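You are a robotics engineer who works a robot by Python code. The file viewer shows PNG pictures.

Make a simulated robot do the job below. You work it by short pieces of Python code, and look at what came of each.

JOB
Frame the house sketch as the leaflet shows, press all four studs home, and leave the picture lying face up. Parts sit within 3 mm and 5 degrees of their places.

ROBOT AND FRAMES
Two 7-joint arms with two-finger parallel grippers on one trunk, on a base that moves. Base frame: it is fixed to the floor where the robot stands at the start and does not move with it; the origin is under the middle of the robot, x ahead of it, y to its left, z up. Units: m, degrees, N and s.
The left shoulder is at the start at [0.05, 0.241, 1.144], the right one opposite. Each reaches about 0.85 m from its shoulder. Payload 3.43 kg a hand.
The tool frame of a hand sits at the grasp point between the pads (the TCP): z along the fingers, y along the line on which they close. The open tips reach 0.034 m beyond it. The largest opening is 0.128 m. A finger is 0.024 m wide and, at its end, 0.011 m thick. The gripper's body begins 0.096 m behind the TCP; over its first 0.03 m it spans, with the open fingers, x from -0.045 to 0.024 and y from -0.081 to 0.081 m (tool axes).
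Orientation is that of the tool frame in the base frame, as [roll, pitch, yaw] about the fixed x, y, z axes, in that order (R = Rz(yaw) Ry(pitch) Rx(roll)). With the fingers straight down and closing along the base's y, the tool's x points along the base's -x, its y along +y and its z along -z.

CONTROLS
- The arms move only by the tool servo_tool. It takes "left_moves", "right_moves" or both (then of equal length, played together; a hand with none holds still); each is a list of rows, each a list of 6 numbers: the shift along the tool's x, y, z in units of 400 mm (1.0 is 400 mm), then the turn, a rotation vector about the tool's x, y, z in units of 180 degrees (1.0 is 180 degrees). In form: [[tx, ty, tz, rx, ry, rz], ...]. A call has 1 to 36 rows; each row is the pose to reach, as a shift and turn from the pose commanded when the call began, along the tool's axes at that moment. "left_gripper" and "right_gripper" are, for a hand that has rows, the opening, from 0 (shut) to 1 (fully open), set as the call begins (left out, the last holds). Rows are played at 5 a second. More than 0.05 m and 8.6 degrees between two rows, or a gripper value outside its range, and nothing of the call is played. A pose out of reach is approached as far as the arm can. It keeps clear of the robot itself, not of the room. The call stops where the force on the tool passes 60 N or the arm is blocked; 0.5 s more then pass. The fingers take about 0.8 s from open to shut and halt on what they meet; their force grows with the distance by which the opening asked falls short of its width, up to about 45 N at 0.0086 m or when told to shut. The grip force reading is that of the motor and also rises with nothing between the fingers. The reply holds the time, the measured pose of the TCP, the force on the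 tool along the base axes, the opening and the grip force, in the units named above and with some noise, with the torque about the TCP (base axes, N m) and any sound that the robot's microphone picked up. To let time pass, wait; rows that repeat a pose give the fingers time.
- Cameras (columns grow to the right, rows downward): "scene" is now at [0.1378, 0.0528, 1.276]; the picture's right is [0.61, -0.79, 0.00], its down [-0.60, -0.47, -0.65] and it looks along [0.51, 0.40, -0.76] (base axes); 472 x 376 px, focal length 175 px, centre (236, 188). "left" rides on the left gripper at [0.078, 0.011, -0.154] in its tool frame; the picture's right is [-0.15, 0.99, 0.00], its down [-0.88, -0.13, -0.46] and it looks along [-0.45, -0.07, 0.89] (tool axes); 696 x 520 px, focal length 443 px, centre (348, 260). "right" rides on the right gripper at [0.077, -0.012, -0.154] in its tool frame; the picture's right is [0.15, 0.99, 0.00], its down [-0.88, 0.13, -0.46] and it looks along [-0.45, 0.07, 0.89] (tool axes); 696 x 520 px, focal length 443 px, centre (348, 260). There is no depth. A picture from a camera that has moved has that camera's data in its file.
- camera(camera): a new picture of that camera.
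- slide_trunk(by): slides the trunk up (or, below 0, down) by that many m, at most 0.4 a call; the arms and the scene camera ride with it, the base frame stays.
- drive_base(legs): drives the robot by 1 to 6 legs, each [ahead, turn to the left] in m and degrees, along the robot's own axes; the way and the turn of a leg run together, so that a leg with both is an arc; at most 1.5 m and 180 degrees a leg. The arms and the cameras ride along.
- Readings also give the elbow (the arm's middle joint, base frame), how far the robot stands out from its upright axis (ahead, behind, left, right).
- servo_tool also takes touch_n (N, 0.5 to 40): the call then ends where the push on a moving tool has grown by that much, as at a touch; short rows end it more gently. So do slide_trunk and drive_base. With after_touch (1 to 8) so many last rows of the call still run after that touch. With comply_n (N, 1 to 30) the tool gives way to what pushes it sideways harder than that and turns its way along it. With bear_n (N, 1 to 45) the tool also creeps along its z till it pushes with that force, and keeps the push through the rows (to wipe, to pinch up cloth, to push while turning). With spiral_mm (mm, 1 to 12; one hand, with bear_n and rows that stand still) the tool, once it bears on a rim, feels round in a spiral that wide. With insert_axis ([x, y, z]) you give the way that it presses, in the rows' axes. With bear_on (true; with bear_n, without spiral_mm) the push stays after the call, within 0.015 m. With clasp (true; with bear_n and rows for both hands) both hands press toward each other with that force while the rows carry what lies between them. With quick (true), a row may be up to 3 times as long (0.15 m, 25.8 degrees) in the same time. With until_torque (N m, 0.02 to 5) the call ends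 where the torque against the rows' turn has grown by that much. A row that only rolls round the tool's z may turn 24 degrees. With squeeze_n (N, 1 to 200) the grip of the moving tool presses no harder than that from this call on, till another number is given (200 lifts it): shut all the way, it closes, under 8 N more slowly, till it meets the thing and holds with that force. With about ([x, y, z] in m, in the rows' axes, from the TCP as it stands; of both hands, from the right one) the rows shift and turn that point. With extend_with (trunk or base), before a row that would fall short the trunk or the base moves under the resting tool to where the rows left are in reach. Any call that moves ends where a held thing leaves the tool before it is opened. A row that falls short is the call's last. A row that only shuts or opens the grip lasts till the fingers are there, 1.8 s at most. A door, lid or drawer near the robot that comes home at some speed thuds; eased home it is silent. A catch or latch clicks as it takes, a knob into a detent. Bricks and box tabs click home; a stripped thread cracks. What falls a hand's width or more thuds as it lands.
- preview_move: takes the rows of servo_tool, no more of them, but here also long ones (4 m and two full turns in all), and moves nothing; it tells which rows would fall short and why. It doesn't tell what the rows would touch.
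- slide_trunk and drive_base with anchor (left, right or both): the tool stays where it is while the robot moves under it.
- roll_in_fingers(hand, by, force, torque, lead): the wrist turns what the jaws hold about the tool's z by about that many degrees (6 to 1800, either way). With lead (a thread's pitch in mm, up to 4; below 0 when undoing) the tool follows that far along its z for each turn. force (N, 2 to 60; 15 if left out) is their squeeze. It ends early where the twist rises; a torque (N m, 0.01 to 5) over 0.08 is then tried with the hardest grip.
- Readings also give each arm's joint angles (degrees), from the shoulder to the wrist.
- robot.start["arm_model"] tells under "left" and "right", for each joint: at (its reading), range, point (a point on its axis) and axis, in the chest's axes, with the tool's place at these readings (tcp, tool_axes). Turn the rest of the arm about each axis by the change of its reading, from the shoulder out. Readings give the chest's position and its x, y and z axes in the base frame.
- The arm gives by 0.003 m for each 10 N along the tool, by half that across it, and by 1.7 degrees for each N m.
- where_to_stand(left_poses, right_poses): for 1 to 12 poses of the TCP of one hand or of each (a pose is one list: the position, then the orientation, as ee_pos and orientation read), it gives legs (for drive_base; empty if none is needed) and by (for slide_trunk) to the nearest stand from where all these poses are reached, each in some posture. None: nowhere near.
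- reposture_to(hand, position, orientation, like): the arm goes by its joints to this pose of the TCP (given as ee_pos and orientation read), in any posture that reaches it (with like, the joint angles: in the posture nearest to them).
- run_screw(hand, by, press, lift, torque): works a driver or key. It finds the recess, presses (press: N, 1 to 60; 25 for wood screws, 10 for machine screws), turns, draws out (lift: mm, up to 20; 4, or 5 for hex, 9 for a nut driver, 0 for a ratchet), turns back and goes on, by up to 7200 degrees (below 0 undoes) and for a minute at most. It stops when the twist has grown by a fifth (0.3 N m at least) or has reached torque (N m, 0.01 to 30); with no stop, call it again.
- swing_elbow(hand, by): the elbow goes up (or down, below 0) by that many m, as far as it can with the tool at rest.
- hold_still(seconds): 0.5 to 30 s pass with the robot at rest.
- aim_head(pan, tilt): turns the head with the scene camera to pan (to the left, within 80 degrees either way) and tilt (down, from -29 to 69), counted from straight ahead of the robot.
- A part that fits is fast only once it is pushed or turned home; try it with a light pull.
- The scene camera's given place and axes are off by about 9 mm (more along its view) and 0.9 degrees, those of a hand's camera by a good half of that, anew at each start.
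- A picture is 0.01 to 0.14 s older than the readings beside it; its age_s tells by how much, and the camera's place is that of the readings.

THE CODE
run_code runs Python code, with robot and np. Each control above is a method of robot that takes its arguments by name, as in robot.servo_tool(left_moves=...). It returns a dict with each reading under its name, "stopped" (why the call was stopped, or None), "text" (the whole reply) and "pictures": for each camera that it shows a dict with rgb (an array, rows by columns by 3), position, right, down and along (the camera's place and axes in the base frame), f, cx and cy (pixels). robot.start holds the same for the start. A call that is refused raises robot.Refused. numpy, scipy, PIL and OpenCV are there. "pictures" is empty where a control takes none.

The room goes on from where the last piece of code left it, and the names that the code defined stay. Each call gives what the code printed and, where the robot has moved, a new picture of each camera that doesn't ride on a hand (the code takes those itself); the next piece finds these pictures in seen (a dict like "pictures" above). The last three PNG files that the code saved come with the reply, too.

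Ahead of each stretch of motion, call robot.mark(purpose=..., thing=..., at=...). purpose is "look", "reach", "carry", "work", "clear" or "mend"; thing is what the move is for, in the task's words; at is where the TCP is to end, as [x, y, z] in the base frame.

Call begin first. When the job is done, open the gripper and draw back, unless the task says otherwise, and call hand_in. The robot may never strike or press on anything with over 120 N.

Request:
begin()

```text
The code runs in /workdir/runs/start0.
t: 0.0
left_ee_pos: [0.4058, 0.4574, 0.9971]
left_orientation: [180.0, 0.0, -179.9]
left_wrist_force: [0.3, 0.7, -0.1]
left_ft_torque: [0.03, 0.02, 0.03]
left_finger_gap: 0.1278
left_grasp_force: 0.1
left_joint angles: [-24.7, 109.9, 26.5, 99.3, 107.8, -87.5, 17.7]
left_elbow: [0.1129, 0.5306, 1.2391]
right_ee_pos: [0.3717, 0.0114, 1.0721]
right_orientation: [180.0, 0.0, 179.9]
right_wrist_force: [-0.3, -0.2, 0.5]
right_ft_torque: [0.02, -0.03, 0.02]
right_finger_gap: 0.1279
right_grasp_force: 0.1
right_joint angles: [105.9, 10.4, -77.6, 95.1, -72.5, 103.3, -91.5]
right_elbow: [0.344, -0.2777, 1.2313]
trunk travel left (down, up): [-0.315, 0.086]
robot x, y, heading: [0.0018, -0.0008, 0.1]
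stands out: [0.451, 0.28, 0.595, 0.334]
chest position: [0.0004, -0.0008, 1.1441]
chest axes: [[1.0, 0.0, 0.0], [0.0, 1.0, 0.0], [0.0, 0.0, 1.0]]
head pan, tilt: [37.9, 49.4]
at 0 s; pictures: scene
```

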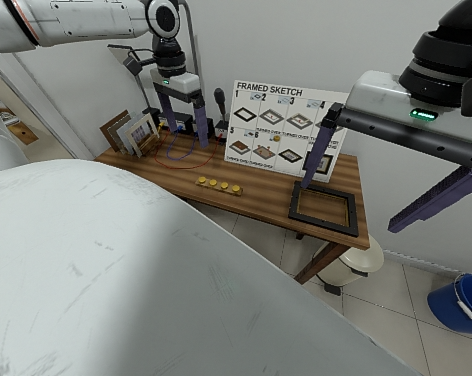

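```python
from PIL import Image
import cv2
def save(p,name,scale=1,crop=None):
    im=Image.fromarray(np.asarray(p['rgb']).astype(np.uint8))
    if crop: im=im.crop(crop)
    if scale!=1: im=im.resize((int(im.width*scale),int(im.height*scale)),Image.LANCZOS)
    im.save(name)
print(robot.start.keys())
print(robot.start['arm_model'])
P={}
for c in ['scene','left','right']:
    r=robot.camera(camera=c); P[c]=r['pictures'][c]
    print({k:v for k,v in P[c].items() if k!='rgb'})
save(P['scene'],'scene.png',3)
save(P['left'],'left.png',2)
save(P['right'],'right.png',2)
```

```text
dict_keys(['stopped', 'text', 't', 'left_ee_pos', 'left_orientation', 'left_wrist_force', 'left_ft_torque', 'left_finger_gap', 'left_grasp_force', 'left_joint angles', 'left_elbow', 'right_ee_pos', 'right_orientation', 'right_wrist_force', 'right_ft_torque', 'right_finger_gap', 'right_grasp_force', 'right_joint angles', 'right_elbow', 'trunk travel left (down, up)', 'robot x, y, heading', 'stands out', 'chest position', 'chest axes', 'head pan, tilt', 'pictures', 'arm_model'])
{'left': {'at': [-24.69, 109.89, 26.46, 99.34, 107.81, -87.46, 17.68], 'range': [[-66.0, 170.0], [-23.0, 147.0], [-147.0, 147.0], [2.0, 144.0], [-164.0, 164.0], [-115.0, 115.0], [-172.0, 172.0]], 'point': [[0.05, 0.1767, 0.0], [0.05, 0.2411, 0.0], [0.0632, 0.3286, 0.0287], [0.1138, 0.5296, 0.0959], [0.2113, 0.5187, 0.0979], [0.4055, 0.4571, 0.089], [0.4056, 0.4571, 0.034]], 'axis': [[0.0, -1.0, 0.0], [0.9086, 0.0, -0.4178], [-0.1421, -0.9404, -0.3091], [0.0531, 0.3045, -0.951], [-0.9523, 0.3021, 0.0435], [-0.3024, -0.9532, -0.0005], [-0.0008, -0.0003, 1.0]], 'slides': [False, False, False, False, False, False, False], 'tcp': [0.4057, 0.4571, -0.147], 'tool_axes': [[-1.0, -0.0014, -0.0008], [-0.0014, 1.0, 0.0003], [0.0008, 0.0003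, -1.0]]}, 'right': {'at': [105.93, 10.39, -77.6, 95.08, -72.54, 103.29, -91.53], 'range': [[-66.0, 170.0], [-23.0, 147.0], [-147.0, 147.0], [2.0, 144.0], [-164.0, 164.0], [-115.0, 115.0], [-172.0, 172.0]], 'point': [[0.05, -0.1768, 0.0], [0.05, -0.2412, 0.0], [0.138, -0.2579, 0.0251], [0.3454, -0.2779, 0.0888], [0.367, -0.1864, 0.1167], [0.3723, 0.0121, 0.1636], [0.3723, 0.0121, 0.1086]], 'axis': [[0.0, -1.0, 0.0], [0.2745, 0.0, -0.9616], [0.9458, -0.1804, 0.27], [-0.3054, -0.2112, 0.9285], [0.0263, 0.9728, 0.23], [-0.9996, 0.0269, 0.0006], [-0.0006, 0.0, -1.0]], 'slides': [False, False, False, False, False, False, False], 'tcp': [0.3722, 0.0121, -0.0724], 'tool_axes': [[-1.0, 0.0003, 0.0006], [0.0003, 1.0, 0.0], [-0.0006, 0.0, -1.0]]}}
{'position': array([0.1378, 0.0528, 1.276 ]), 'right': array([ 0.6144, -0.789 ,  0.    ]), 'down': array([-0.5989, -0.4664, -0.651 ]), 'along': array([ 0.5136,  0.4   , -0.7591]), 'f': 174.7, 'cx': 236.0, 'cy': 188.0, 'age_s': 0.024}
{'position': array([0.3284, 0.4678, 1.1514]), 'right': array([ 1.438e-01,  9.896e-01, -1.000e-04]), 'down': array([ 0.8808, -0.1279,  0.4558]), 'along': array([ 0.451 , -0.0657, -0.8901]), 'f': 443.4, 'cx': 348.0, 'cy': 260.0, 'age_s': 0.021}
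{'position': array([ 2.9510e-01, -9.0000e-04,  1.2235e+00]), 'right': array([-0.1466,  0.9892,  0.0012]), 'down': array([0.8807, 0.1299, 0.4553]), 'along': array([ 0.4503,  0.0678, -0.8903]), 'f': 443.4, 'cx': 348.0, 'cy': 260.0, 'age_s': 0.041}
at 0 s; pictures: scene.png, left.png, right.png
```

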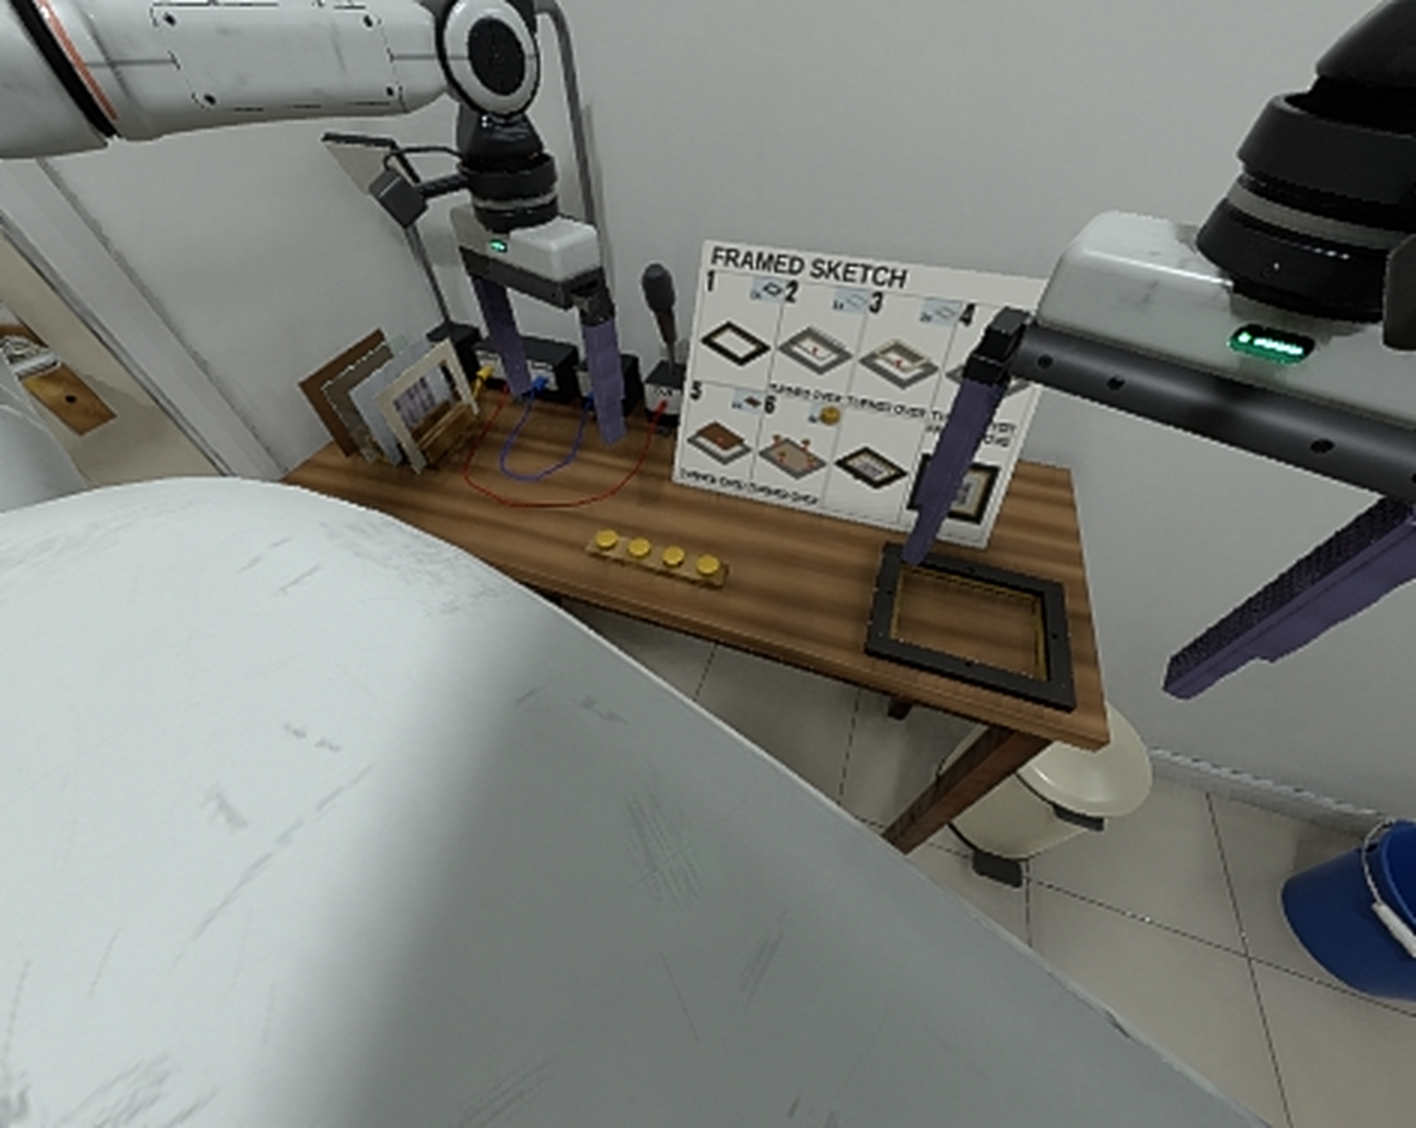

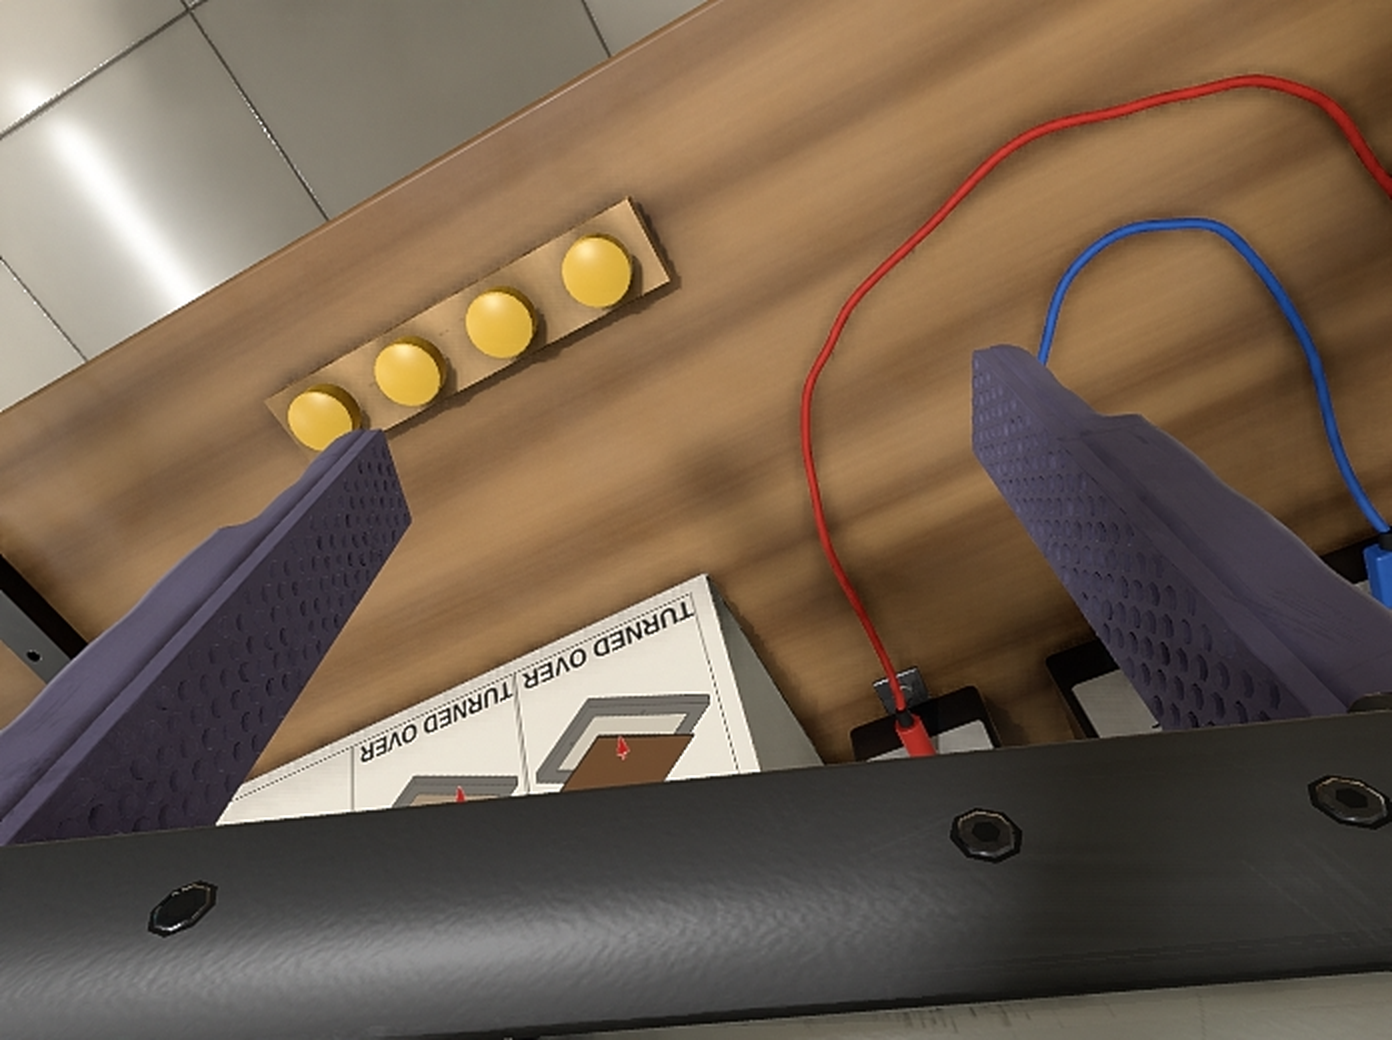

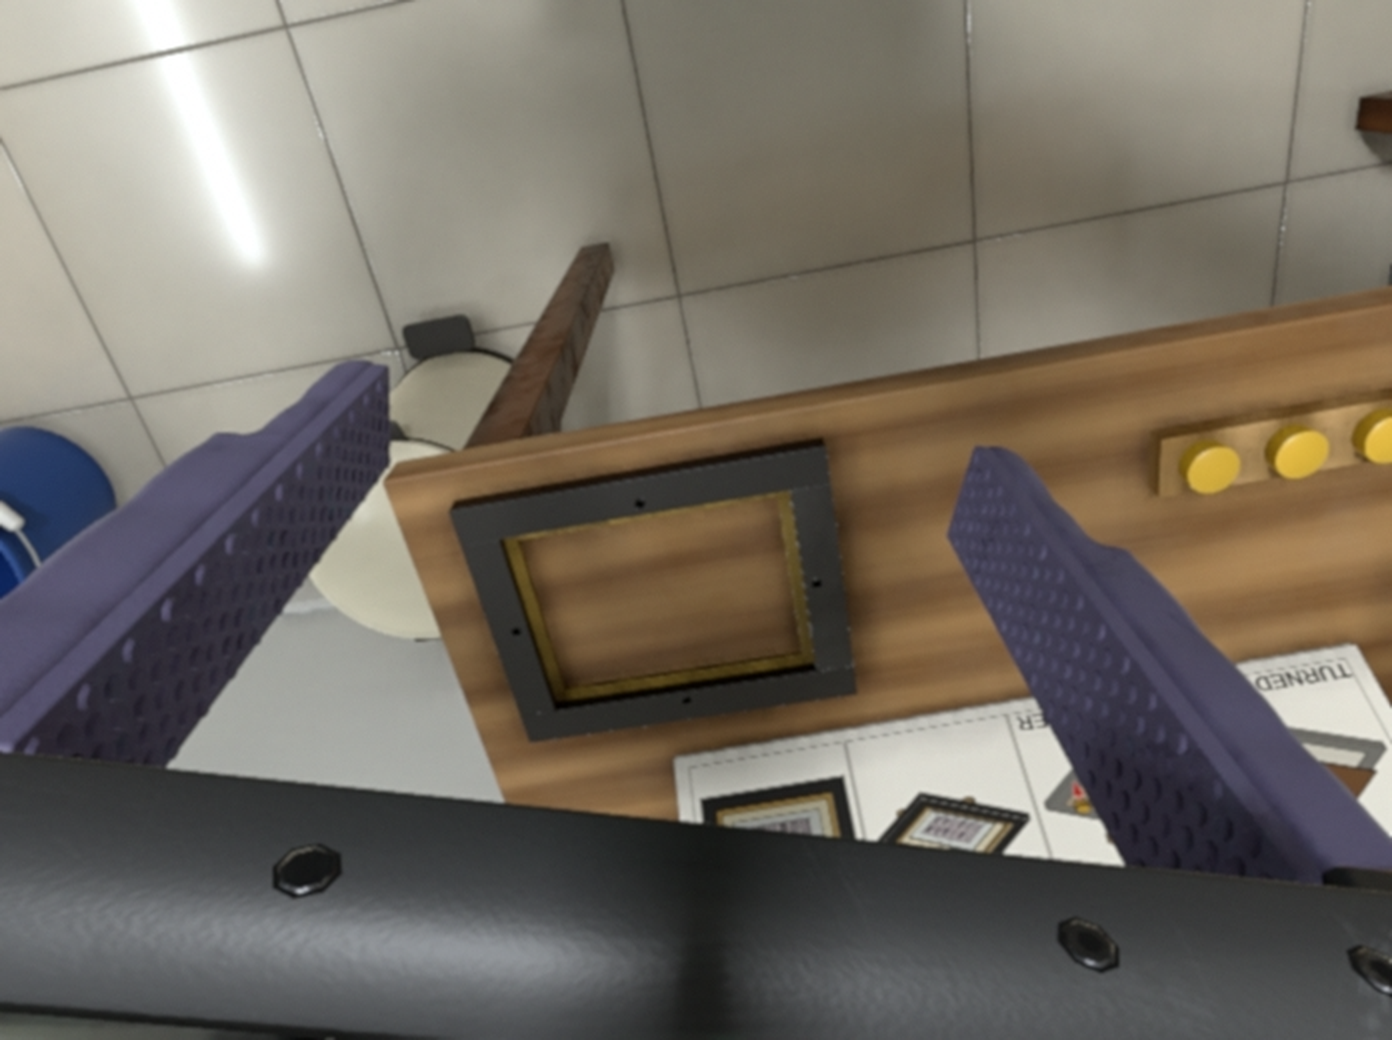

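```python
from scipy.spatial.transform import Rotation as Rot
def ray(p,u,v):
    d=np.array(p['along'])+np.array(p['right'])*(u-p['cx'])/p['f']+np.array(p['down'])*(v-p['cy'])/p['f']
    return np.array(p['position']),d/np.linalg.norm(d)
def onz(p,u,v,z):
    o,d=ray(p,u,v); return o+d*(z-o[2])/d[2]
def tri(*obs):
    A=np.zeros((3,3));b=np.zeros(3)
    for p,u,v in obs:
        o,d=ray(p,u,v);M=np.eye(3)-np.outer(d,d);A+=M;b+=M@o
    X=np.linalg.solve(A,b)
    res=[]
    for p,u,v in obs:
        o,d=ray(p,u,v);res.append(np.linalg.norm(np.cross(X-o,d)))
    return X,np.array(res)
def proj(p,X):
    d=np.array(X)-np.array(p['position']);z=d@np.array(p['along'])
    return np.array([p['cx']+p['f']*(d@np.array(p['right']))/z,p['cy']+p['f']*(d@np.array(p['down']))/z])
np.set_printoptions(precision=4,suppress=True)
S,L,R=P['scene'],P['left'],P['right']
print(tri((S,708/3,565/3),(L,320/2,420/2),(R,1212/2,470/2)))
print(tri((S,672/3,556/3),(L,407/2,373/2),(R,1299/2,454/2)))
print(tri((L,407/2,373/2),(R,1299/2,454/2)))
print('leaflet corner',tri((S,672/3,481/3),(L,707/2,575/2),(R,1357/2,645/2)))
print('table corner',tri((S,1109/3,739/3),(R,387/2,481/2)))
print('frame corners',tri((S,1075/3,702/3),(R,452/2,511/2)),tri((S,865/3,647/3),(R,827/2,446/2)),tri((S,1063/3,584/3),(R,530/2,741/2)),tri((S,885/3,544/3),(R,856/2,692/2)))
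# average several scene frames for less noise
def avg(c,n=6):
    ps=[robot.camera(camera=c)['pictures'][c] for _ in range(n)]
    p=dict(ps[-1]); p['rgb']=np.mean([q['rgb'].astype(float) for q in ps],0).round().astype(np.uint8)
    for k in ['position','right','down','along']: p[k]=np.mean([q[k] for q in ps],0)
    return p
S=avg('scene',8)
save(S,'a.png',9,(215,70,360,195))
save(S,'b.png',12,(85,95,185,175))
```

```text
(array([0.4408, 0.2931, 0.809 ]), array([0.0099, 0.0068, 0.0052]))
(array([0.4262, 0.3347, 0.8086]), array([0.0099, 0.0064, 0.006 ]))
(array([0.4241, 0.334 , 0.8   ]), array([0.0017, 0.0017]))
leaflet corner (array([0.5466, 0.44  , 0.7881]), array([0.0093, 0.0041, 0.0061]))
table corner (array([ 0.4953, -0.1171,  0.8304]), array([0.0057, 0.0057]))
frame corners (array([ 0.4973, -0.0801,  0.8495]), array([0.0067, 0.0067])) (array([0.4522, 0.0938, 0.8209]), array([0.0069, 0.0069])) (array([ 0.6501, -0.0387,  0.8307]), array([0.0056, 0.0056])) (array([0.6074, 0.1448, 0.8078]), array([0.0052, 0.0052]))
at 0 s; pictures: a.png, b.png
```

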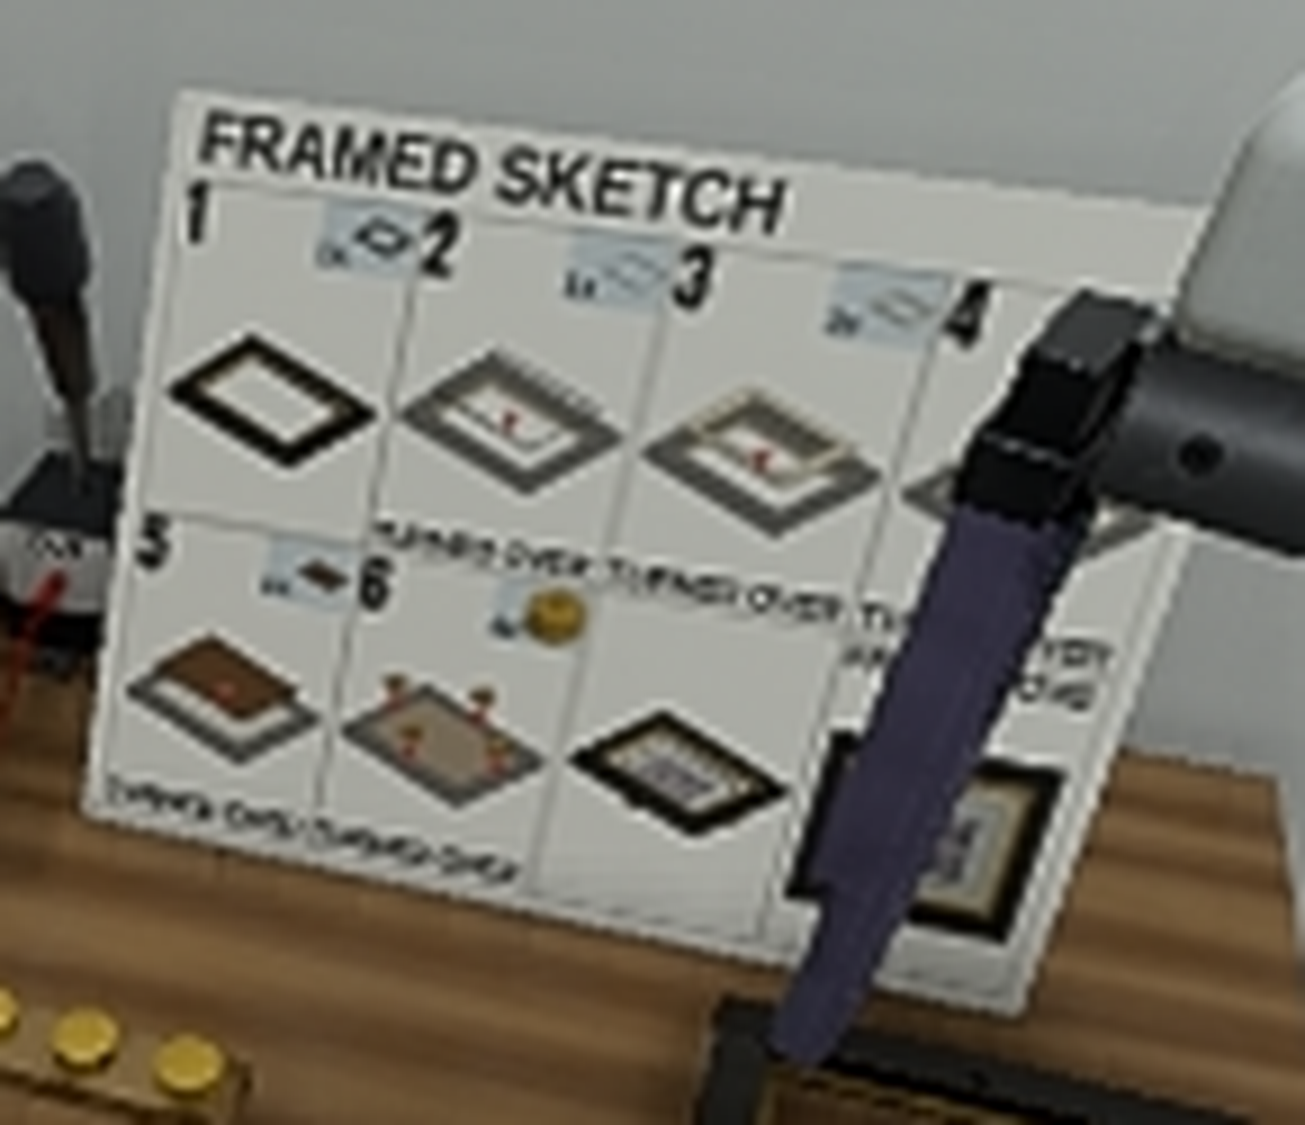

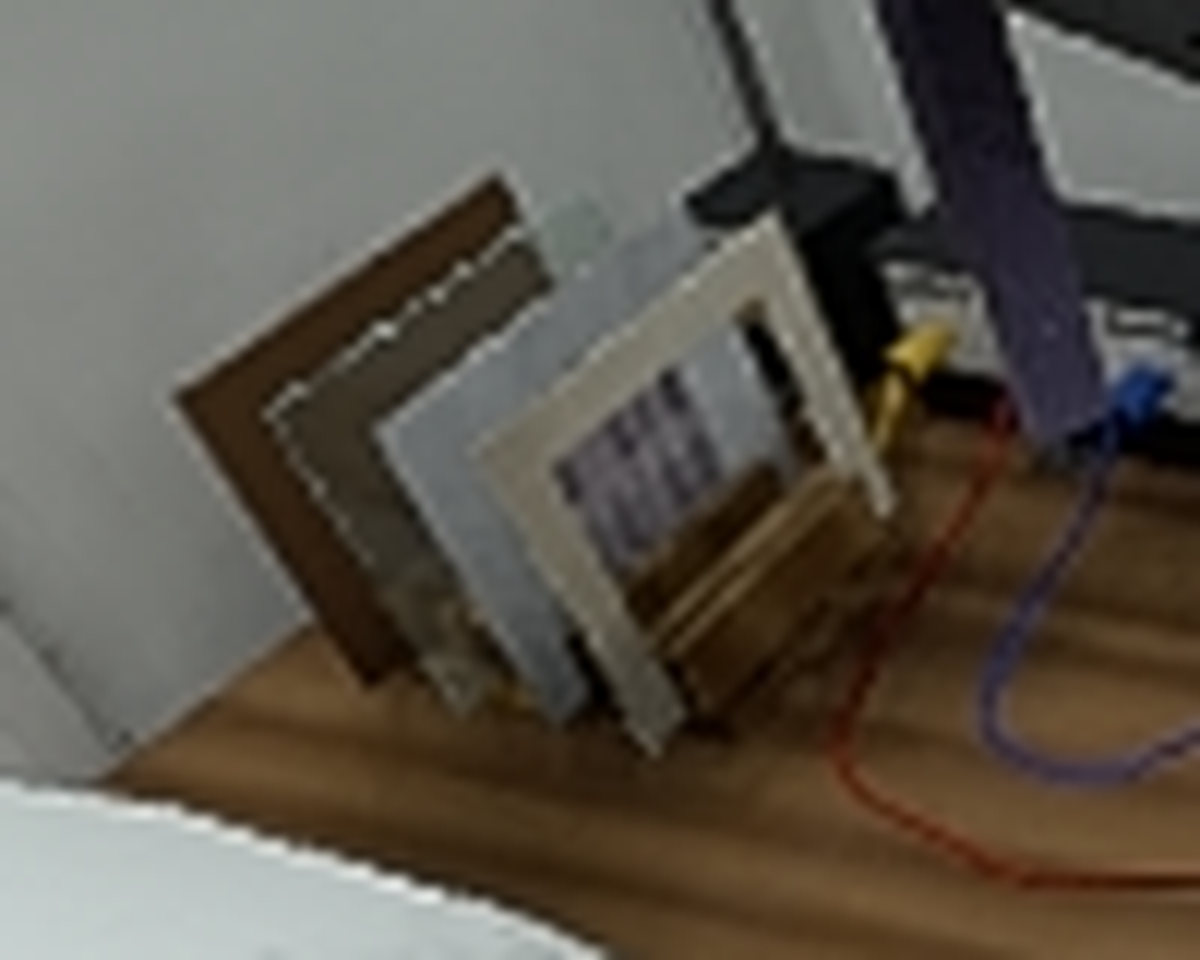

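```python
from PIL import ImageDraw
def ortho(p,z,x0,x1,y0,y1,res=0.001,grid=0.05,name=None,th=0,org=(0,0)):
    # picture up = +x', picture left = +y' ; frame rotated by th about org
    xs=np.arange(x1,x0,-res); ys=np.arange(y1,y0,-res)
    X,Y=np.meshgrid(xs,ys,indexing='ij')
    c,s=np.cos(np.radians(th)),np.sin(np.radians(th))
    W=np.stack([org[0]+c*X-s*Y,org[1]+s*X+c*Y,np.full_like(X,z)],-1)-np.array(p['position'])
    zz=W@np.array(p['along'])
    u=p['cx']+p['f']*(W@np.array(p['right']))/zz; v=p['cy']+p['f']*(W@np.array(p['down']))/zz
    u[zz<=0]=-1
    im=cv2.remap(np.asarray(p['rgb']).astype(np.uint8),(u-0.5).astype(np.float32),(v-0.5).astype(np.float32),cv2.INTER_CUBIC)
    im=Image.fromarray(im)
    if grid:
        d=ImageDraw.Draw(im,'RGBA')
        for gx in np.arange(np.ceil(x0/grid)*grid,x1,grid):
            r=(x1-gx)/res; d.line([(0,r),(im.width,r)],fill=(0,255,255,70)); d.text((2,r),f'{gx:.3f}',fill=(0,255,255,255))
        for gy in np.arange(np.ceil(y0/grid)*grid,y1,grid):
            cc=(y1-gy)/res; d.line([(cc,0),(cc,im.height)],fill=(0,255,255,70)); d.text((cc+2,2),f'{gy:.3f}',fill=(0,255,255,255))
    if name: im.save(name)
    return im
L=avg('left',4);R=avg('right',4)
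ortho(S,0.78,0.1,0.95,-0.3,1.2,0.0011,name='a.png')
ortho(L,0.78,0.1,0.95,-0.3,1.2,0.0011,name='b.png')
ortho(R,0.78,0.1,0.95,-0.3,1.2,0.0011,name='c.png')
```

```text
at 0 s; pictures: a.png, b.png, c.png
```

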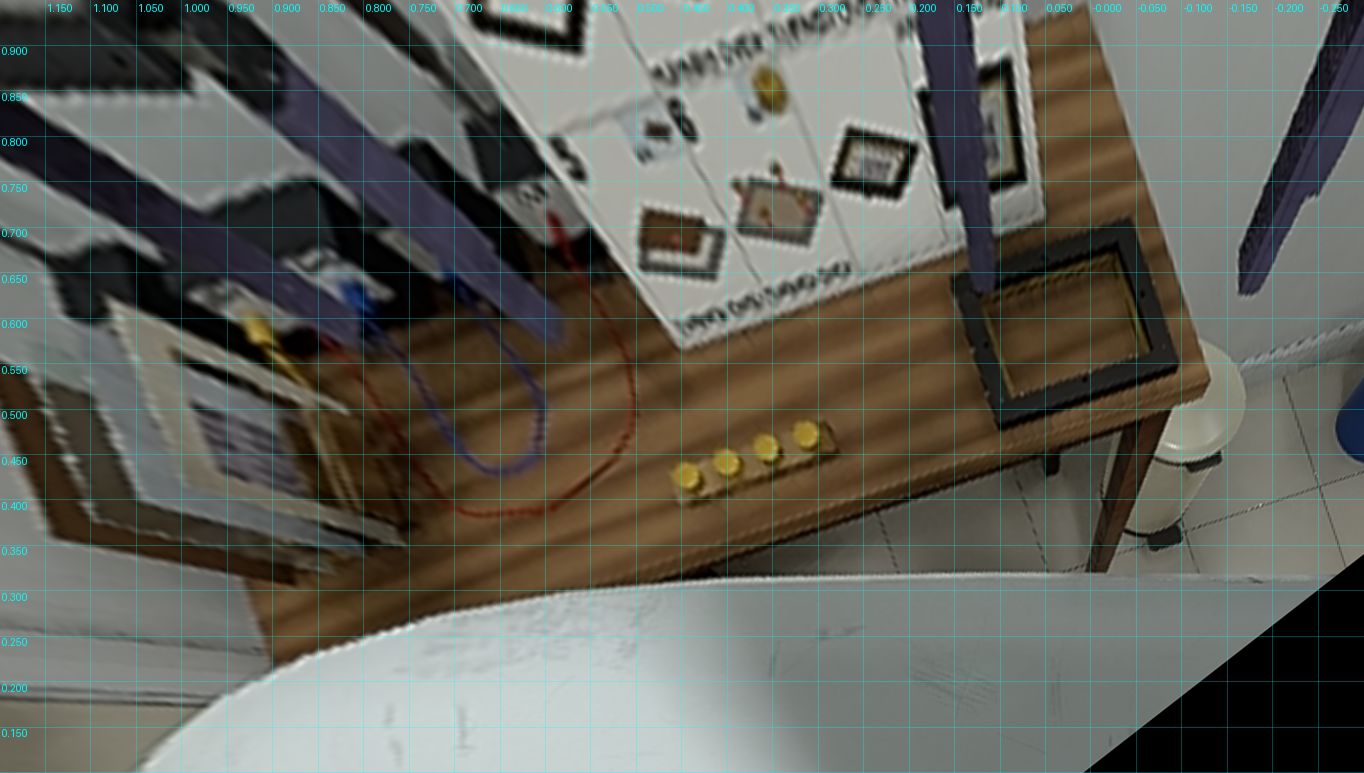

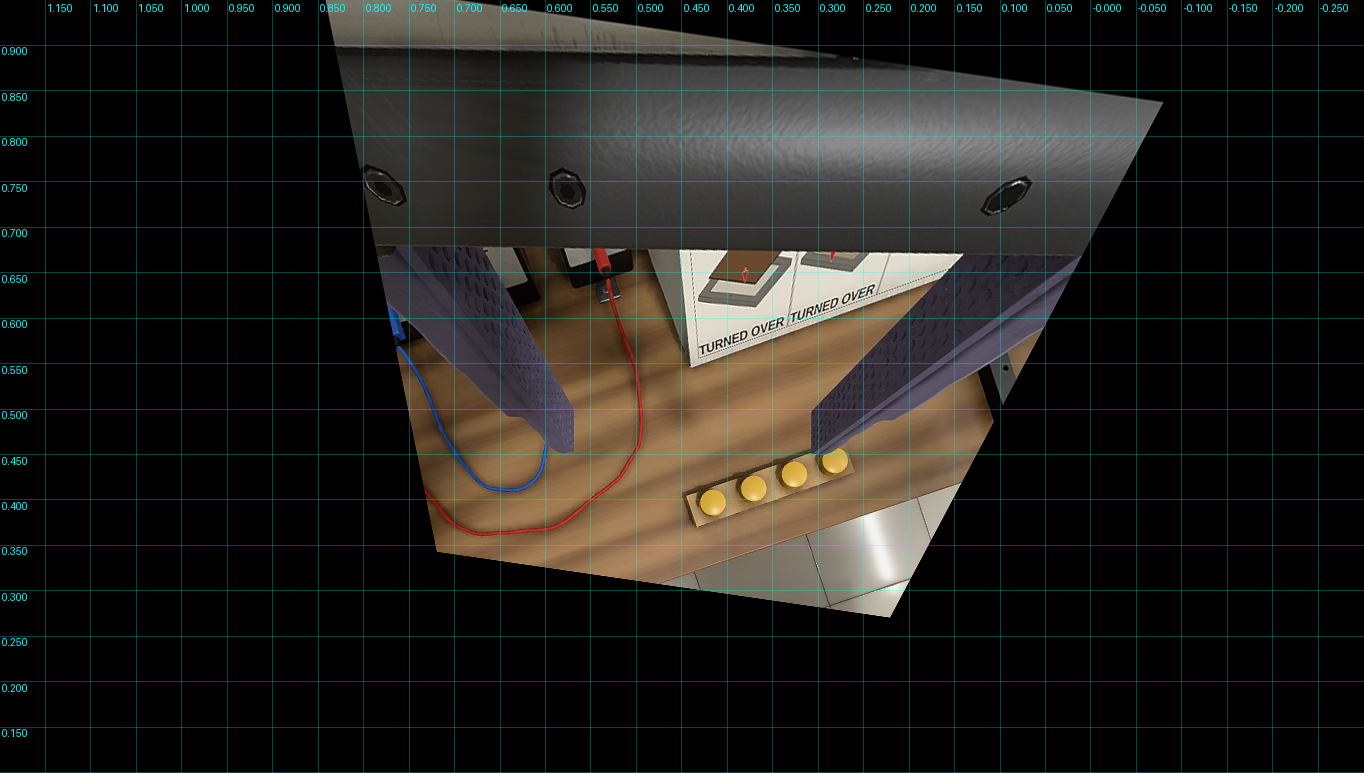

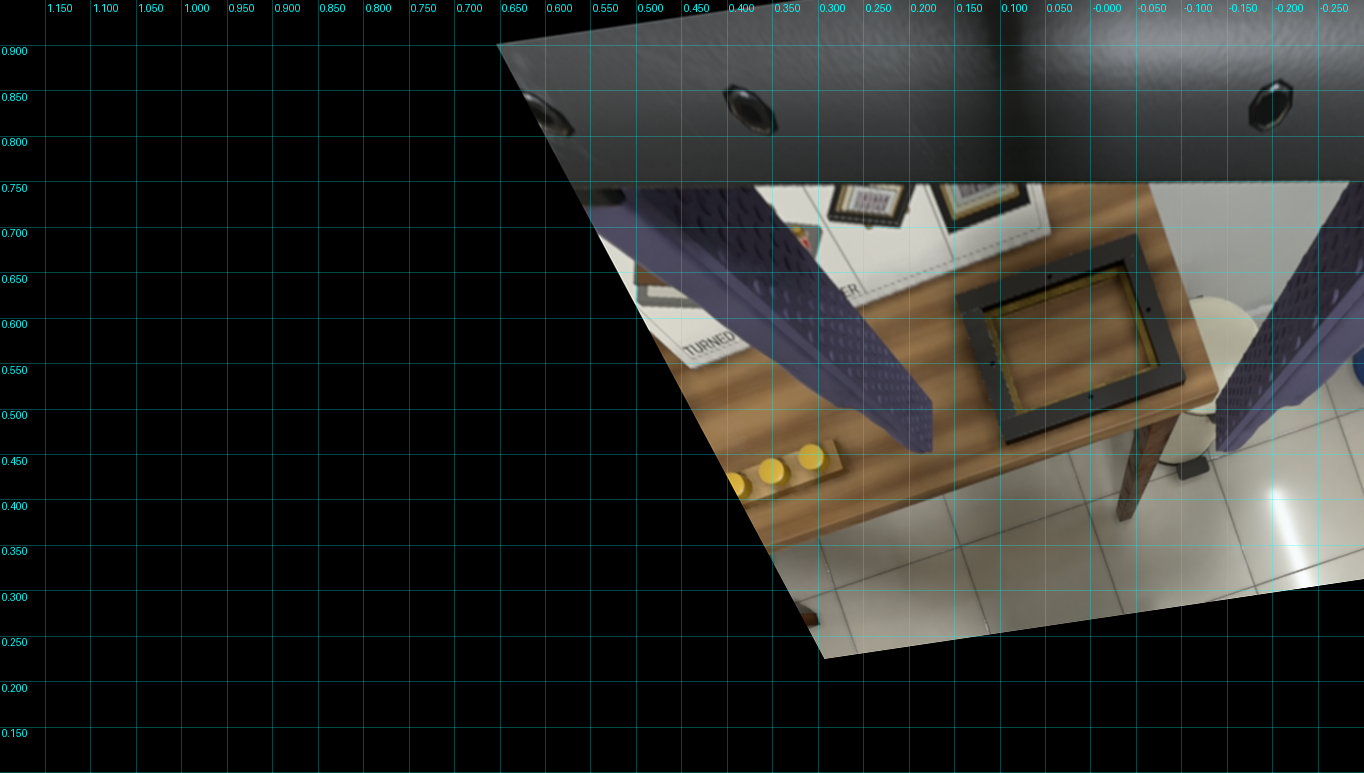

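```python
from scipy.spatial.transform import Slerp, RotationSpline
from scipy.interpolate import CubicSpline, PchipInterpolator
TH=18.6
RT=Rot.from_euler('z',TH,degrees=True).as_matrix()
def W(a,b,z): return RT@np.array([a,b,z],float)
def Tb(p): return RT.T@np.array(p,float)
def Rax(zv,yv):
    # tool z and tool y in table axes -> base rotation
    z=np.array(zv,float);z/=np.linalg.norm(z);y=np.array(yv,float);y-=z*(y@z);y/=np.linalg.norm(y)
    return RT@np.stack([np.cross(y,z),y,z],1)
def rpy(Rm): return Rot.from_matrix(Rm).as_euler('xyz',degrees=True)
def Rof(o): return Rot.from_euler('xyz',o,degrees=True).as_matrix()
def pose6(p,Rm): return [float(x) for x in list(p)+list(rpy(Rm))]
r=robot.camera(camera='scene'); print(r.keys()); print(r['text'])
sn=lambda d:np.sin(np.radians(d)); cs=lambda d:np.cos(np.radians(d))
Lp=[pose6(W(0.60,0.66,0.89),Rax([1,0,-1],[0,1,0])),pose6(W(0.60,0.77,0.89),Rax([1,0,-1],[0,1,0])),pose6(W(0.60,0.77,0.98),Rax([1,0,-1],[0,1,0])),pose6(W(0.46,0.25,0.93),Rax([1,-1,0],[0,0,1]))]
Rp=[pose6(W(0.51,0.18,0.96),Rax([0,0,-1],[-1,0,0])),pose6(W(0.555,-0.17,0.83),Rax([0,0,-1],[-1,0,0])),pose6(W(0.51,0.27,0.83),Rax([0,0,-1],[-1,0,0]))]
print(robot.where_to_stand(left_poses=Lp,right_poses=Rp)['text'])
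for nm,uv in dict(mat_near_bot=(85+655/12,95+757/12),mat_far_bot=(85+895/12,95+515/12),back_near_bot=(85+370/12,95+688/12)).items():
    print(nm,Tb(onz(S,*uv,0.80)))
print('leaflet',Tb(onz(L,707/2,575/2,0.778)),Tb(onz(R,674/2,758/2,0.778)))
print('frame',[Tb(onz(R,u/2,v/2,0.793)) for u,v in [(452,511),(827,446),(530,741),(856,692)]])
print('table corner',Tb(onz(R,387/2,481/2,0.778)))
```

```text
dict_keys(['stopped', 'text', 'taken', 'pictures'])
taken
legs: [[0.0, 71.6], [0.2372, 0.0], [0.0, -56.6]]
by: 0.0
mat_near_bot [0.555  0.5788 0.8   ]
mat_far_bot [0.7088 0.5882 0.8   ]
back_near_bot [0.5527 0.7022 0.8   ]
leaflet [0.6603 0.2433 0.778 ] [ 0.6733 -0.1797  0.778 ]
frame [array([ 0.4674, -0.2626,  0.793 ]), array([ 0.4656, -0.0582,  0.793 ]), array([ 0.6305, -0.2628,  0.793 ]), array([ 0.6285, -0.0587,  0.793 ])]
table corner [ 0.4498 -0.2982  0.778 ]
at 0 s; pictures: scene
```

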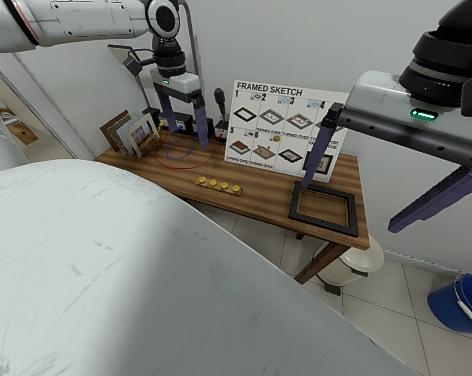

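```python
ST=dict(robot.start)
def upd(r):
    for k,v in r.items():
        if k not in('pictures',): ST[k]=v
    return r
def cur(h): return np.array(ST[h+'_ee_pos'],float),Rof(ST[h+'_orientation'])
def show(r=None,hs=('left','right')):
    r=r or ST
    print('t',ST['t'],'stopped:',r.get('stopped'))
    for h in hs:
        p,Rm=cur(h)
        print(h,'T',Tb(p),'z',Tb(Rm[:,2]).round(3),'y',Tb(Rm[:,1]).round(3),'F',Tb(ST[h+'_wrist_force']).round(1),'gap',ST[h+'_finger_gap'],'grip',ST[h+'_grasp_force'],'q',ST[h+'_joint angles'])
    for k in r:
        if k not in robot.start and k!='pictures': print('  ',k,':',r[k])
def dense(p0,R0,wps,blend=0.03,N=600):
    ps=[np.array(p0,float)]+[np.array(w[0],float) for w in wps]; Rs=[R0]+[w[1] for w in wps]
    d=[max(np.linalg.norm(ps[i+1]-ps[i]),np.degrees(Rot.from_matrix(Rs[i].T@Rs[i+1]).magnitude())*0.05/8.6,1e-6) for i in range(len(ps)-1)]
    s=np.concatenate([[0],np.cumsum(d)]); u=np.linspace(0,s[-1],N)
    P_=np.stack([np.interp(u,s,np.array(ps)[:,k]) for k in range(3)],1)
    Q=Slerp(s,Rot.from_matrix(np.array(Rs)))(np.clip(u,0,s[-1])).as_quat()
    for i in range(1,N):
        if Q[i]@Q[i-1]<0: Q[i]*=-1
    X=np.hstack([P_,Q])
    if len(wps)>1 and blend>0:
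        k=int(min(blend/s[-1]*N,N//3))
        if k>0:
            Xp=np.vstack([2*X[0]-X[k:0:-1],X,2*X[-1]-X[-2:-k-2:-1]])
            ker=np.ones(2*k+1)/(2*k+1)
            X=np.stack([np.convolve(Xp[:,j],ker,'valid') for j in range(7)],1)
    return X,s[-1]
def prof(n):
    if n<=2: return np.arange(1,n+1)/n
    v=np.ones(n); v[0]=0.5; v[-1]=0.35
    if n>4: v[-2]=0.7; v[1]=0.85
    return np.cumsum(v)/v.sum()
def nrows(L_,step):
    n=1
    while np.max(np.diff(np.concatenate([[0],prof(n)])))*L_>step: n+=1
    return n
def torows(p0,R0,X,fr):
    rows=[];idx=np.linspace(0,1,len(X))
    for f in fr:
        x=np.array([np.interp(f,idx,X[:,j]) for j in range(7)])
        Rm=Rot.from_quat(x[3:]).as_matrix()
        rows.append([float(v) for v in list(R0.T@(x[:3]-p0)/0.4)+list(Rot.from_matrix(R0.T@Rm).as_rotvec()/np.pi)])
    return rows
CMD={}
def plan(left=None,right=None,step=0.045,blend=0.03,hold=0,usecmd=True):
    D={}
    for h,w in(('left',left),('right',right)):
        if w is None: continue
        p0,R0=CMD[h] if (usecmd and h in CMD) else cur(h)
        D[h]=(p0,R0)+dense(p0,R0,w,blend)
    n=max(nrows(v[3],step) for v in D.values())
    fr=list(prof(n))+[1.0]*hold
    return {h+'_moves':torows(v[0],v[1],v[2],fr) for h,v in D.items()}
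def prev(**k):
    a=plan(**k); print({h:len(v) for h,v in a.items()}); r=robot.preview_move(**a); print(r['text']); return r
def go(left=None,right=None,step=0.045,blend=0.03,hold=0,lg=None,rg=None,usecmd=True,quiet=False,**kw):
    a=plan(left,right,step,blend,hold,usecmd)
    if lg is not None: a['left_gripper']=float(np.clip(lg/0.128,0,1))
    if rg is not None: a['right_gripper']=float(np.clip(rg/0.128,0,1))
    r=upd(robot.servo_tool(**a,**kw))
    hs=[]
    for h,w in(('left',left),('right',right)):
        if w is None: continue
        hs.append(h)
        p,Rm=cur(h)
        e=np.linalg.norm(p-w[-1][0]); ea=np.degrees(Rot.from_matrix(Rm.T@w[-1][1]).magnitude())
        if r['stopped'] is None and not any(k in kw for k in('bear_n','comply_n')) and e<0.006 and ea<2: CMD[h]=(np.array(w[-1][0],float),w[-1][1])
        else: CMD.pop(h,None)
        if not quiet: print(h,'rows',len(a[h+'_moves']),'err mm',(Tb(p-w[-1][0])*1000).round(1),'deg',round(ea,2))
    if not quiet: show(r,hs)
    return r
def up(p,name,scale=2,crop=None):
    im=Image.fromarray(np.asarray(p['rgb']).astype(np.uint8))
    if crop: im=im.crop(crop)
    im.resize((int(im.width*scale),int(im.height*scale)),Image.LANCZOS).rotate(180).save(name)
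AM=robot.start['arm_model']
def fk(h,q):
    m=AM[h];Rm=np.eye(3);t=np.zeros(3);pts=[]
    for i in range(7):
        ax=np.array(m['axis'][i]);ax=ax/np.linalg.norm(ax);pt=np.array(m['point'][i])
        pts.append(Rm@pt+t)
        Ri=Rot.from_rotvec(ax*np.radians(q[i]-m['at'][i])).as_matrix()
        t=t+Rm@(pt-Ri@pt);Rm=Rm@Ri
    return Rm@np.array(m['tcp'])+t,Rm@np.array(m['tool_axes']).T,pts
from scipy.optimize import least_squares
def ik(h,p,Rm,base,q0,w=0.002):
    Rb=Rot.from_euler('z',base[2],degrees=True).as_matrix();c=np.array([base[0],base[1],base[3]])
    pl=Rb.T@(p-c);Rl=Rb.T@Rm;rg=np.array(AM[h]['range']);q0=np.clip(q0,rg[:,0]+3.1,rg[:,1]-3.1)
    def f(q):
        a,b,_=fk(h,q);return np.concatenate([(a-pl)*10,Rot.from_matrix(Rl.T@b).as_rotvec()*2,w*np.radians(q-q0)])
    s=least_squares(f,q0,bounds=(rg[:,0]+3,rg[:,1]-3),max_nfev=60)
    return s.x,np.linalg.norm(s.fun[:6]),[Rb@x+c for x in fk(h,s.x)[2]]
def iktrace(h,p0,R0,wps,base,q0,n=6):
    q=np.array(q0,float)
    for w in wps:
        X,_=dense(p0,R0,[w],0,n+1)
        em=0
        for x in X[1:]:
            q,e,pts=ik(h,x[:3],Rot.from_quat(x[3:]).as_matrix(),base,q,0.02);em=max(em,e)
        print(h,Tb(w[0]).round(3),q.round(0),'err',round(e,3),round(em,3),'elbow',Tb(pts[3]).round(2),'wrist',Tb(pts[5]).round(2))
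        p0,R0=w
    return q
look=(W(0.50,0.09,1.04),Rax([1,-0.12,-0.95],[0.12,1,0]))
prev(left=[look])
q=iktrace('left',*cur('left'),[look],(0,0,0,1.144),ST['left_joint angles'])
```

```text
{'left_moves': 8}
every row is in reach
left [0.5  0.09 1.04] [-32. 131.  43. 141.  65. -69. 103.] err 0.036 0.036 elbow [0.31 0.39 1.32] wrist [0.33 0.11 1.2 ]
at 0 s; pictures: scene
```

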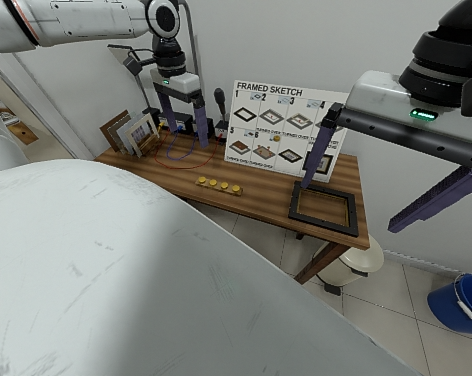

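```python
def onplane(p,u,v,n,d):
    o,r_=ray(p,u,v);n=RT@np.array(n,float);return o+r_*(d-o@n)/(r_@n)
bl=Tb(onz(S,672/3,481/3,0.778)); tl=Tb(onplane(S,706/3,240/3,[0,1,0],bl[1])); print(bl,tl)
def camtool(h,p):
    t,Rm=cur(h);return dict(position=Rm.T@(p['position']-t),right=Rm.T@p['right'],down=Rm.T@p['down'],along=Rm.T@p['along'])
CT={'left':camtool('left',L),'right':camtool('right',R)};print(CT)
def camat(h,pose):
    t,Rm=pose;c=CT[h];return dict(position=t+Rm@c['position'],right=Rm@c['right'],down=Rm@c['down'],along=Rm@c['along'],f=443.4,cx=348,cy=260)
cor=[W(0.66,0.243,0.778),W(0.673,-0.18,0.778),W(0.673+tl[0]-bl[0],-0.18,tl[2]),W(0.66+tl[0]-bl[0],0.243,tl[2])]
for lk in [(W(0.50,0.09,1.04),Rax([1,-0.12,-0.95],[0.12,1,0])),(W(0.49,0.09,1.03),Rax([1,0,-1.25],[0,1,0])),(W(0.49,0.09,1.0),Rax([1,-0.05,-1.2],[0.05,1,0]))]:
    c=camat('left',lk);print([proj(c,x).round() for x in cor])
```

```text
[0.6827 0.2489 0.778 ] [0.8329 0.2489 1.0445]
{'left': {'position': array([ 0.0774,  0.0105, -0.1543]), 'right': array([-0.1455,  0.9893,  0.0001]), 'down': array([-0.8806, -0.1294, -0.4558]), 'along': array([-0.4509, -0.0665,  0.8901])}, 'right': {'position': array([ 0.0766, -0.0124, -0.1514]), 'right': array([ 0.1483,  0.9889, -0.0012]), 'down': array([-0.8805,  0.1314, -0.4553]), 'along': array([-0.4502,  0.0686,  0.8903])}}
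[array([535., -21.]), array([105., 102.]), array([187., 369.]), array([569., 319.])]
[array([504.,  70.]), array([ 90., 144.]), array([141., 425.]), array([536., 380.])]
[array([524.,  79.]), array([100., 168.]), array([161., 446.]), array([561., 402.])]
at 0 s; pictures: none, as the robot has not moved
```

```python
look=(W(0.50,0.11,1.03),Rax([1,-0.3,-1.08],[0.3,1,0]))
c=camat('left',look);print([proj(c,x).round() for x in cor])
p0,R0=cur('left');X,_=dense(p0,R0,[look],0,101)
mid=(X[70,:3],Rot.from_quat(X[70,3:]).as_matrix())
c=camat('left',mid);print([proj(c,x).round() for x in cor])
r=prev(left=[look])
if 'every row' in r['text']:
    robot.mark(purpose='look',thing='leaflet',at=list(map(float,look[0])))
    go(left=[look])
    L1=avg('left',4);up(L1,'a.png',2)
```

```text
[array([548., -22.]), array([151., 146.]), array([236., 390.]), array([620., 334.])]
[array([473.,  86.]), array([129., 234.]), array([190., 485.]), array([579., 423.])]
{'left_moves': 8}
every row is in reach
left rows 8 err mm [0.3 0.4 0.3] deg 0.3
t 2.1 stopped: None
left T [0.5003 0.1104 1.0303] z [ 0.664 -0.197 -0.722] y [ 0.284  0.959 -0.   ] F [-0.8 -0.3  0.8] gap 0.1278 grip 0.1 q [-25.2, 117.7, 34.3, 142.7, 64.5, -61.9, 84.0]
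   left joints allow a turn about the tool's z of : [270.0, -90.0]
at 2 s; pictures: scene, a.png
```

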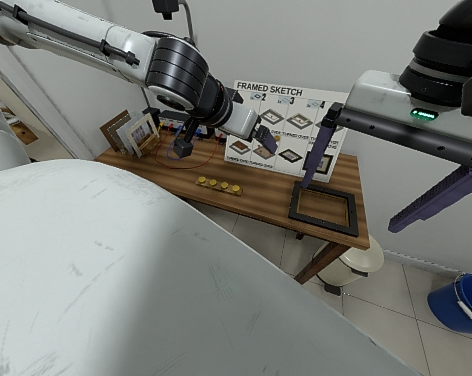

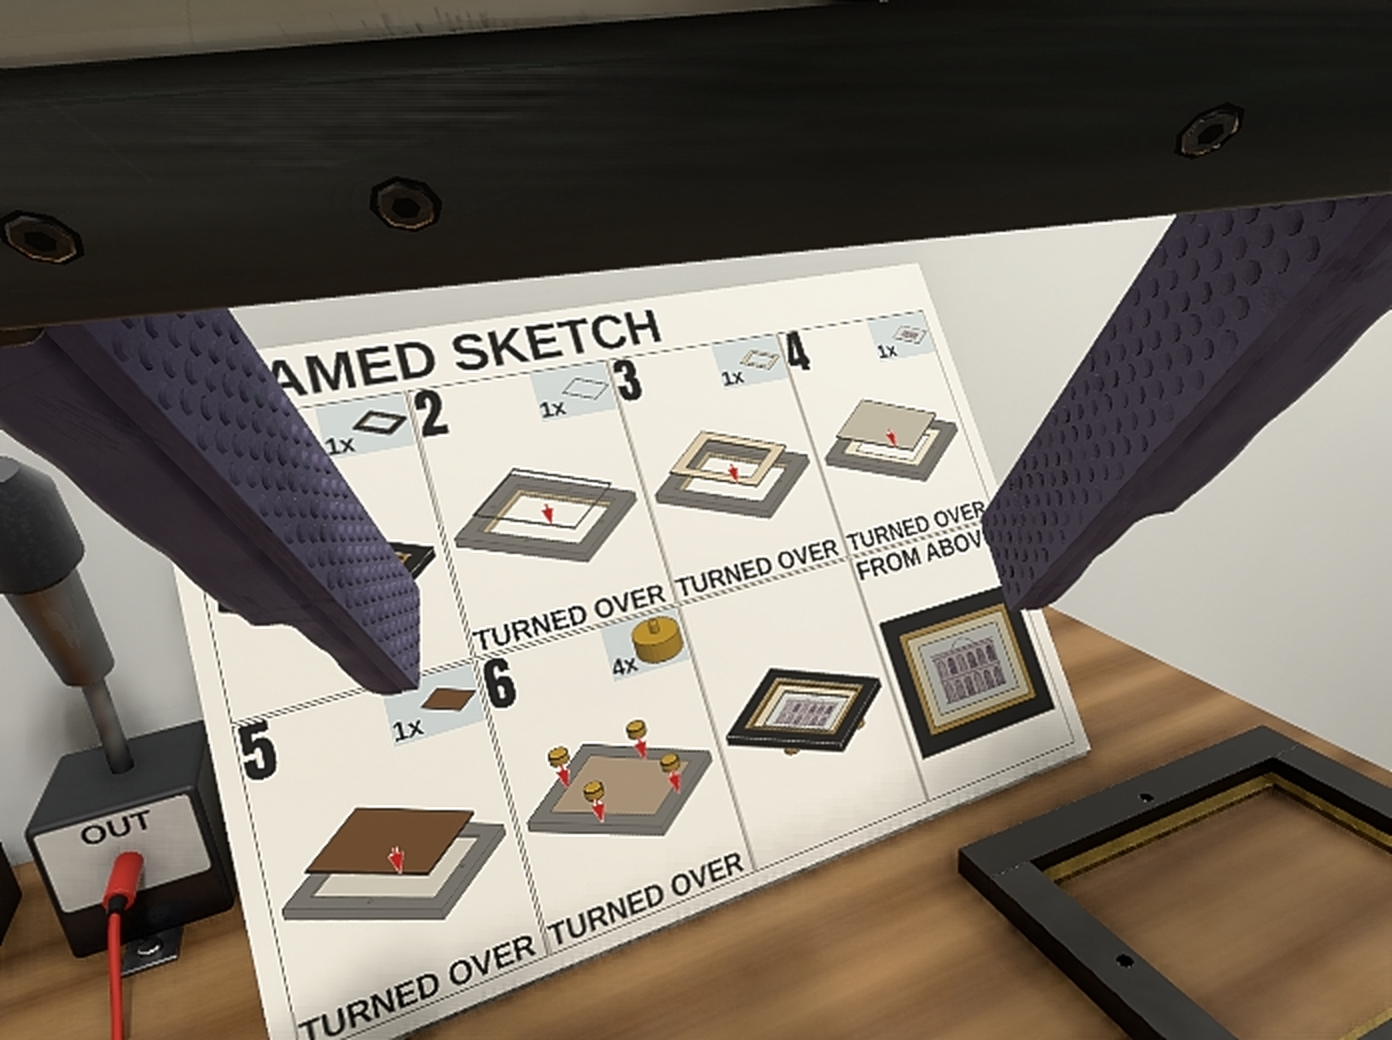

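```python
def upcrop(p,name,box,scale):
    # box in coordinates of the 2x rotated picture
    x0,y0,x1,y1=box
    up(p,name,scale,(696-x1//2,520-y1//2,696-x0//2,520-y0//2))
upcrop(L1,'a.png',(440,290,1100,860),4)
upcrop(L1,'b.png',(940,700,1392,1040),6)
save(R,'c.png',6,(215,205,440,380))
U=lambda x,y:(696-x/2,520-y/2)
print(Tb(tri((L1,*U(1147,797)),(R,687/2,701/2))[0]),tri((L1,*U(1147,797)),(R,687/2,701/2))[1])
print(Tb(tri((L1,*U(1125,961)),(R,817/2,583/2))[0]),tri((L1,*U(1125,961)),(R,817/2,583/2))[1])
print(Tb(tri((L1,*U(958,851)),(R,856/2,692/2))[0]))
print(Tb(tri((L1,*U(1265,725)),(R,530/2,741/2))[0]))
print(Tb(tri((L1,*U(1090,751)),(R,674/2,758/2))[0]))
```

```text
[ 0.6193 -0.1615  0.7875] [0.0016 0.0016]
[ 0.5499 -0.0728  0.7871] [0.0013 0.0013]
[ 0.6348 -0.058   0.7845]
[ 0.6334 -0.265   0.7869]
[ 0.6739 -0.1802  0.7757]
at 2 s; pictures: a.png, b.png, c.png
```

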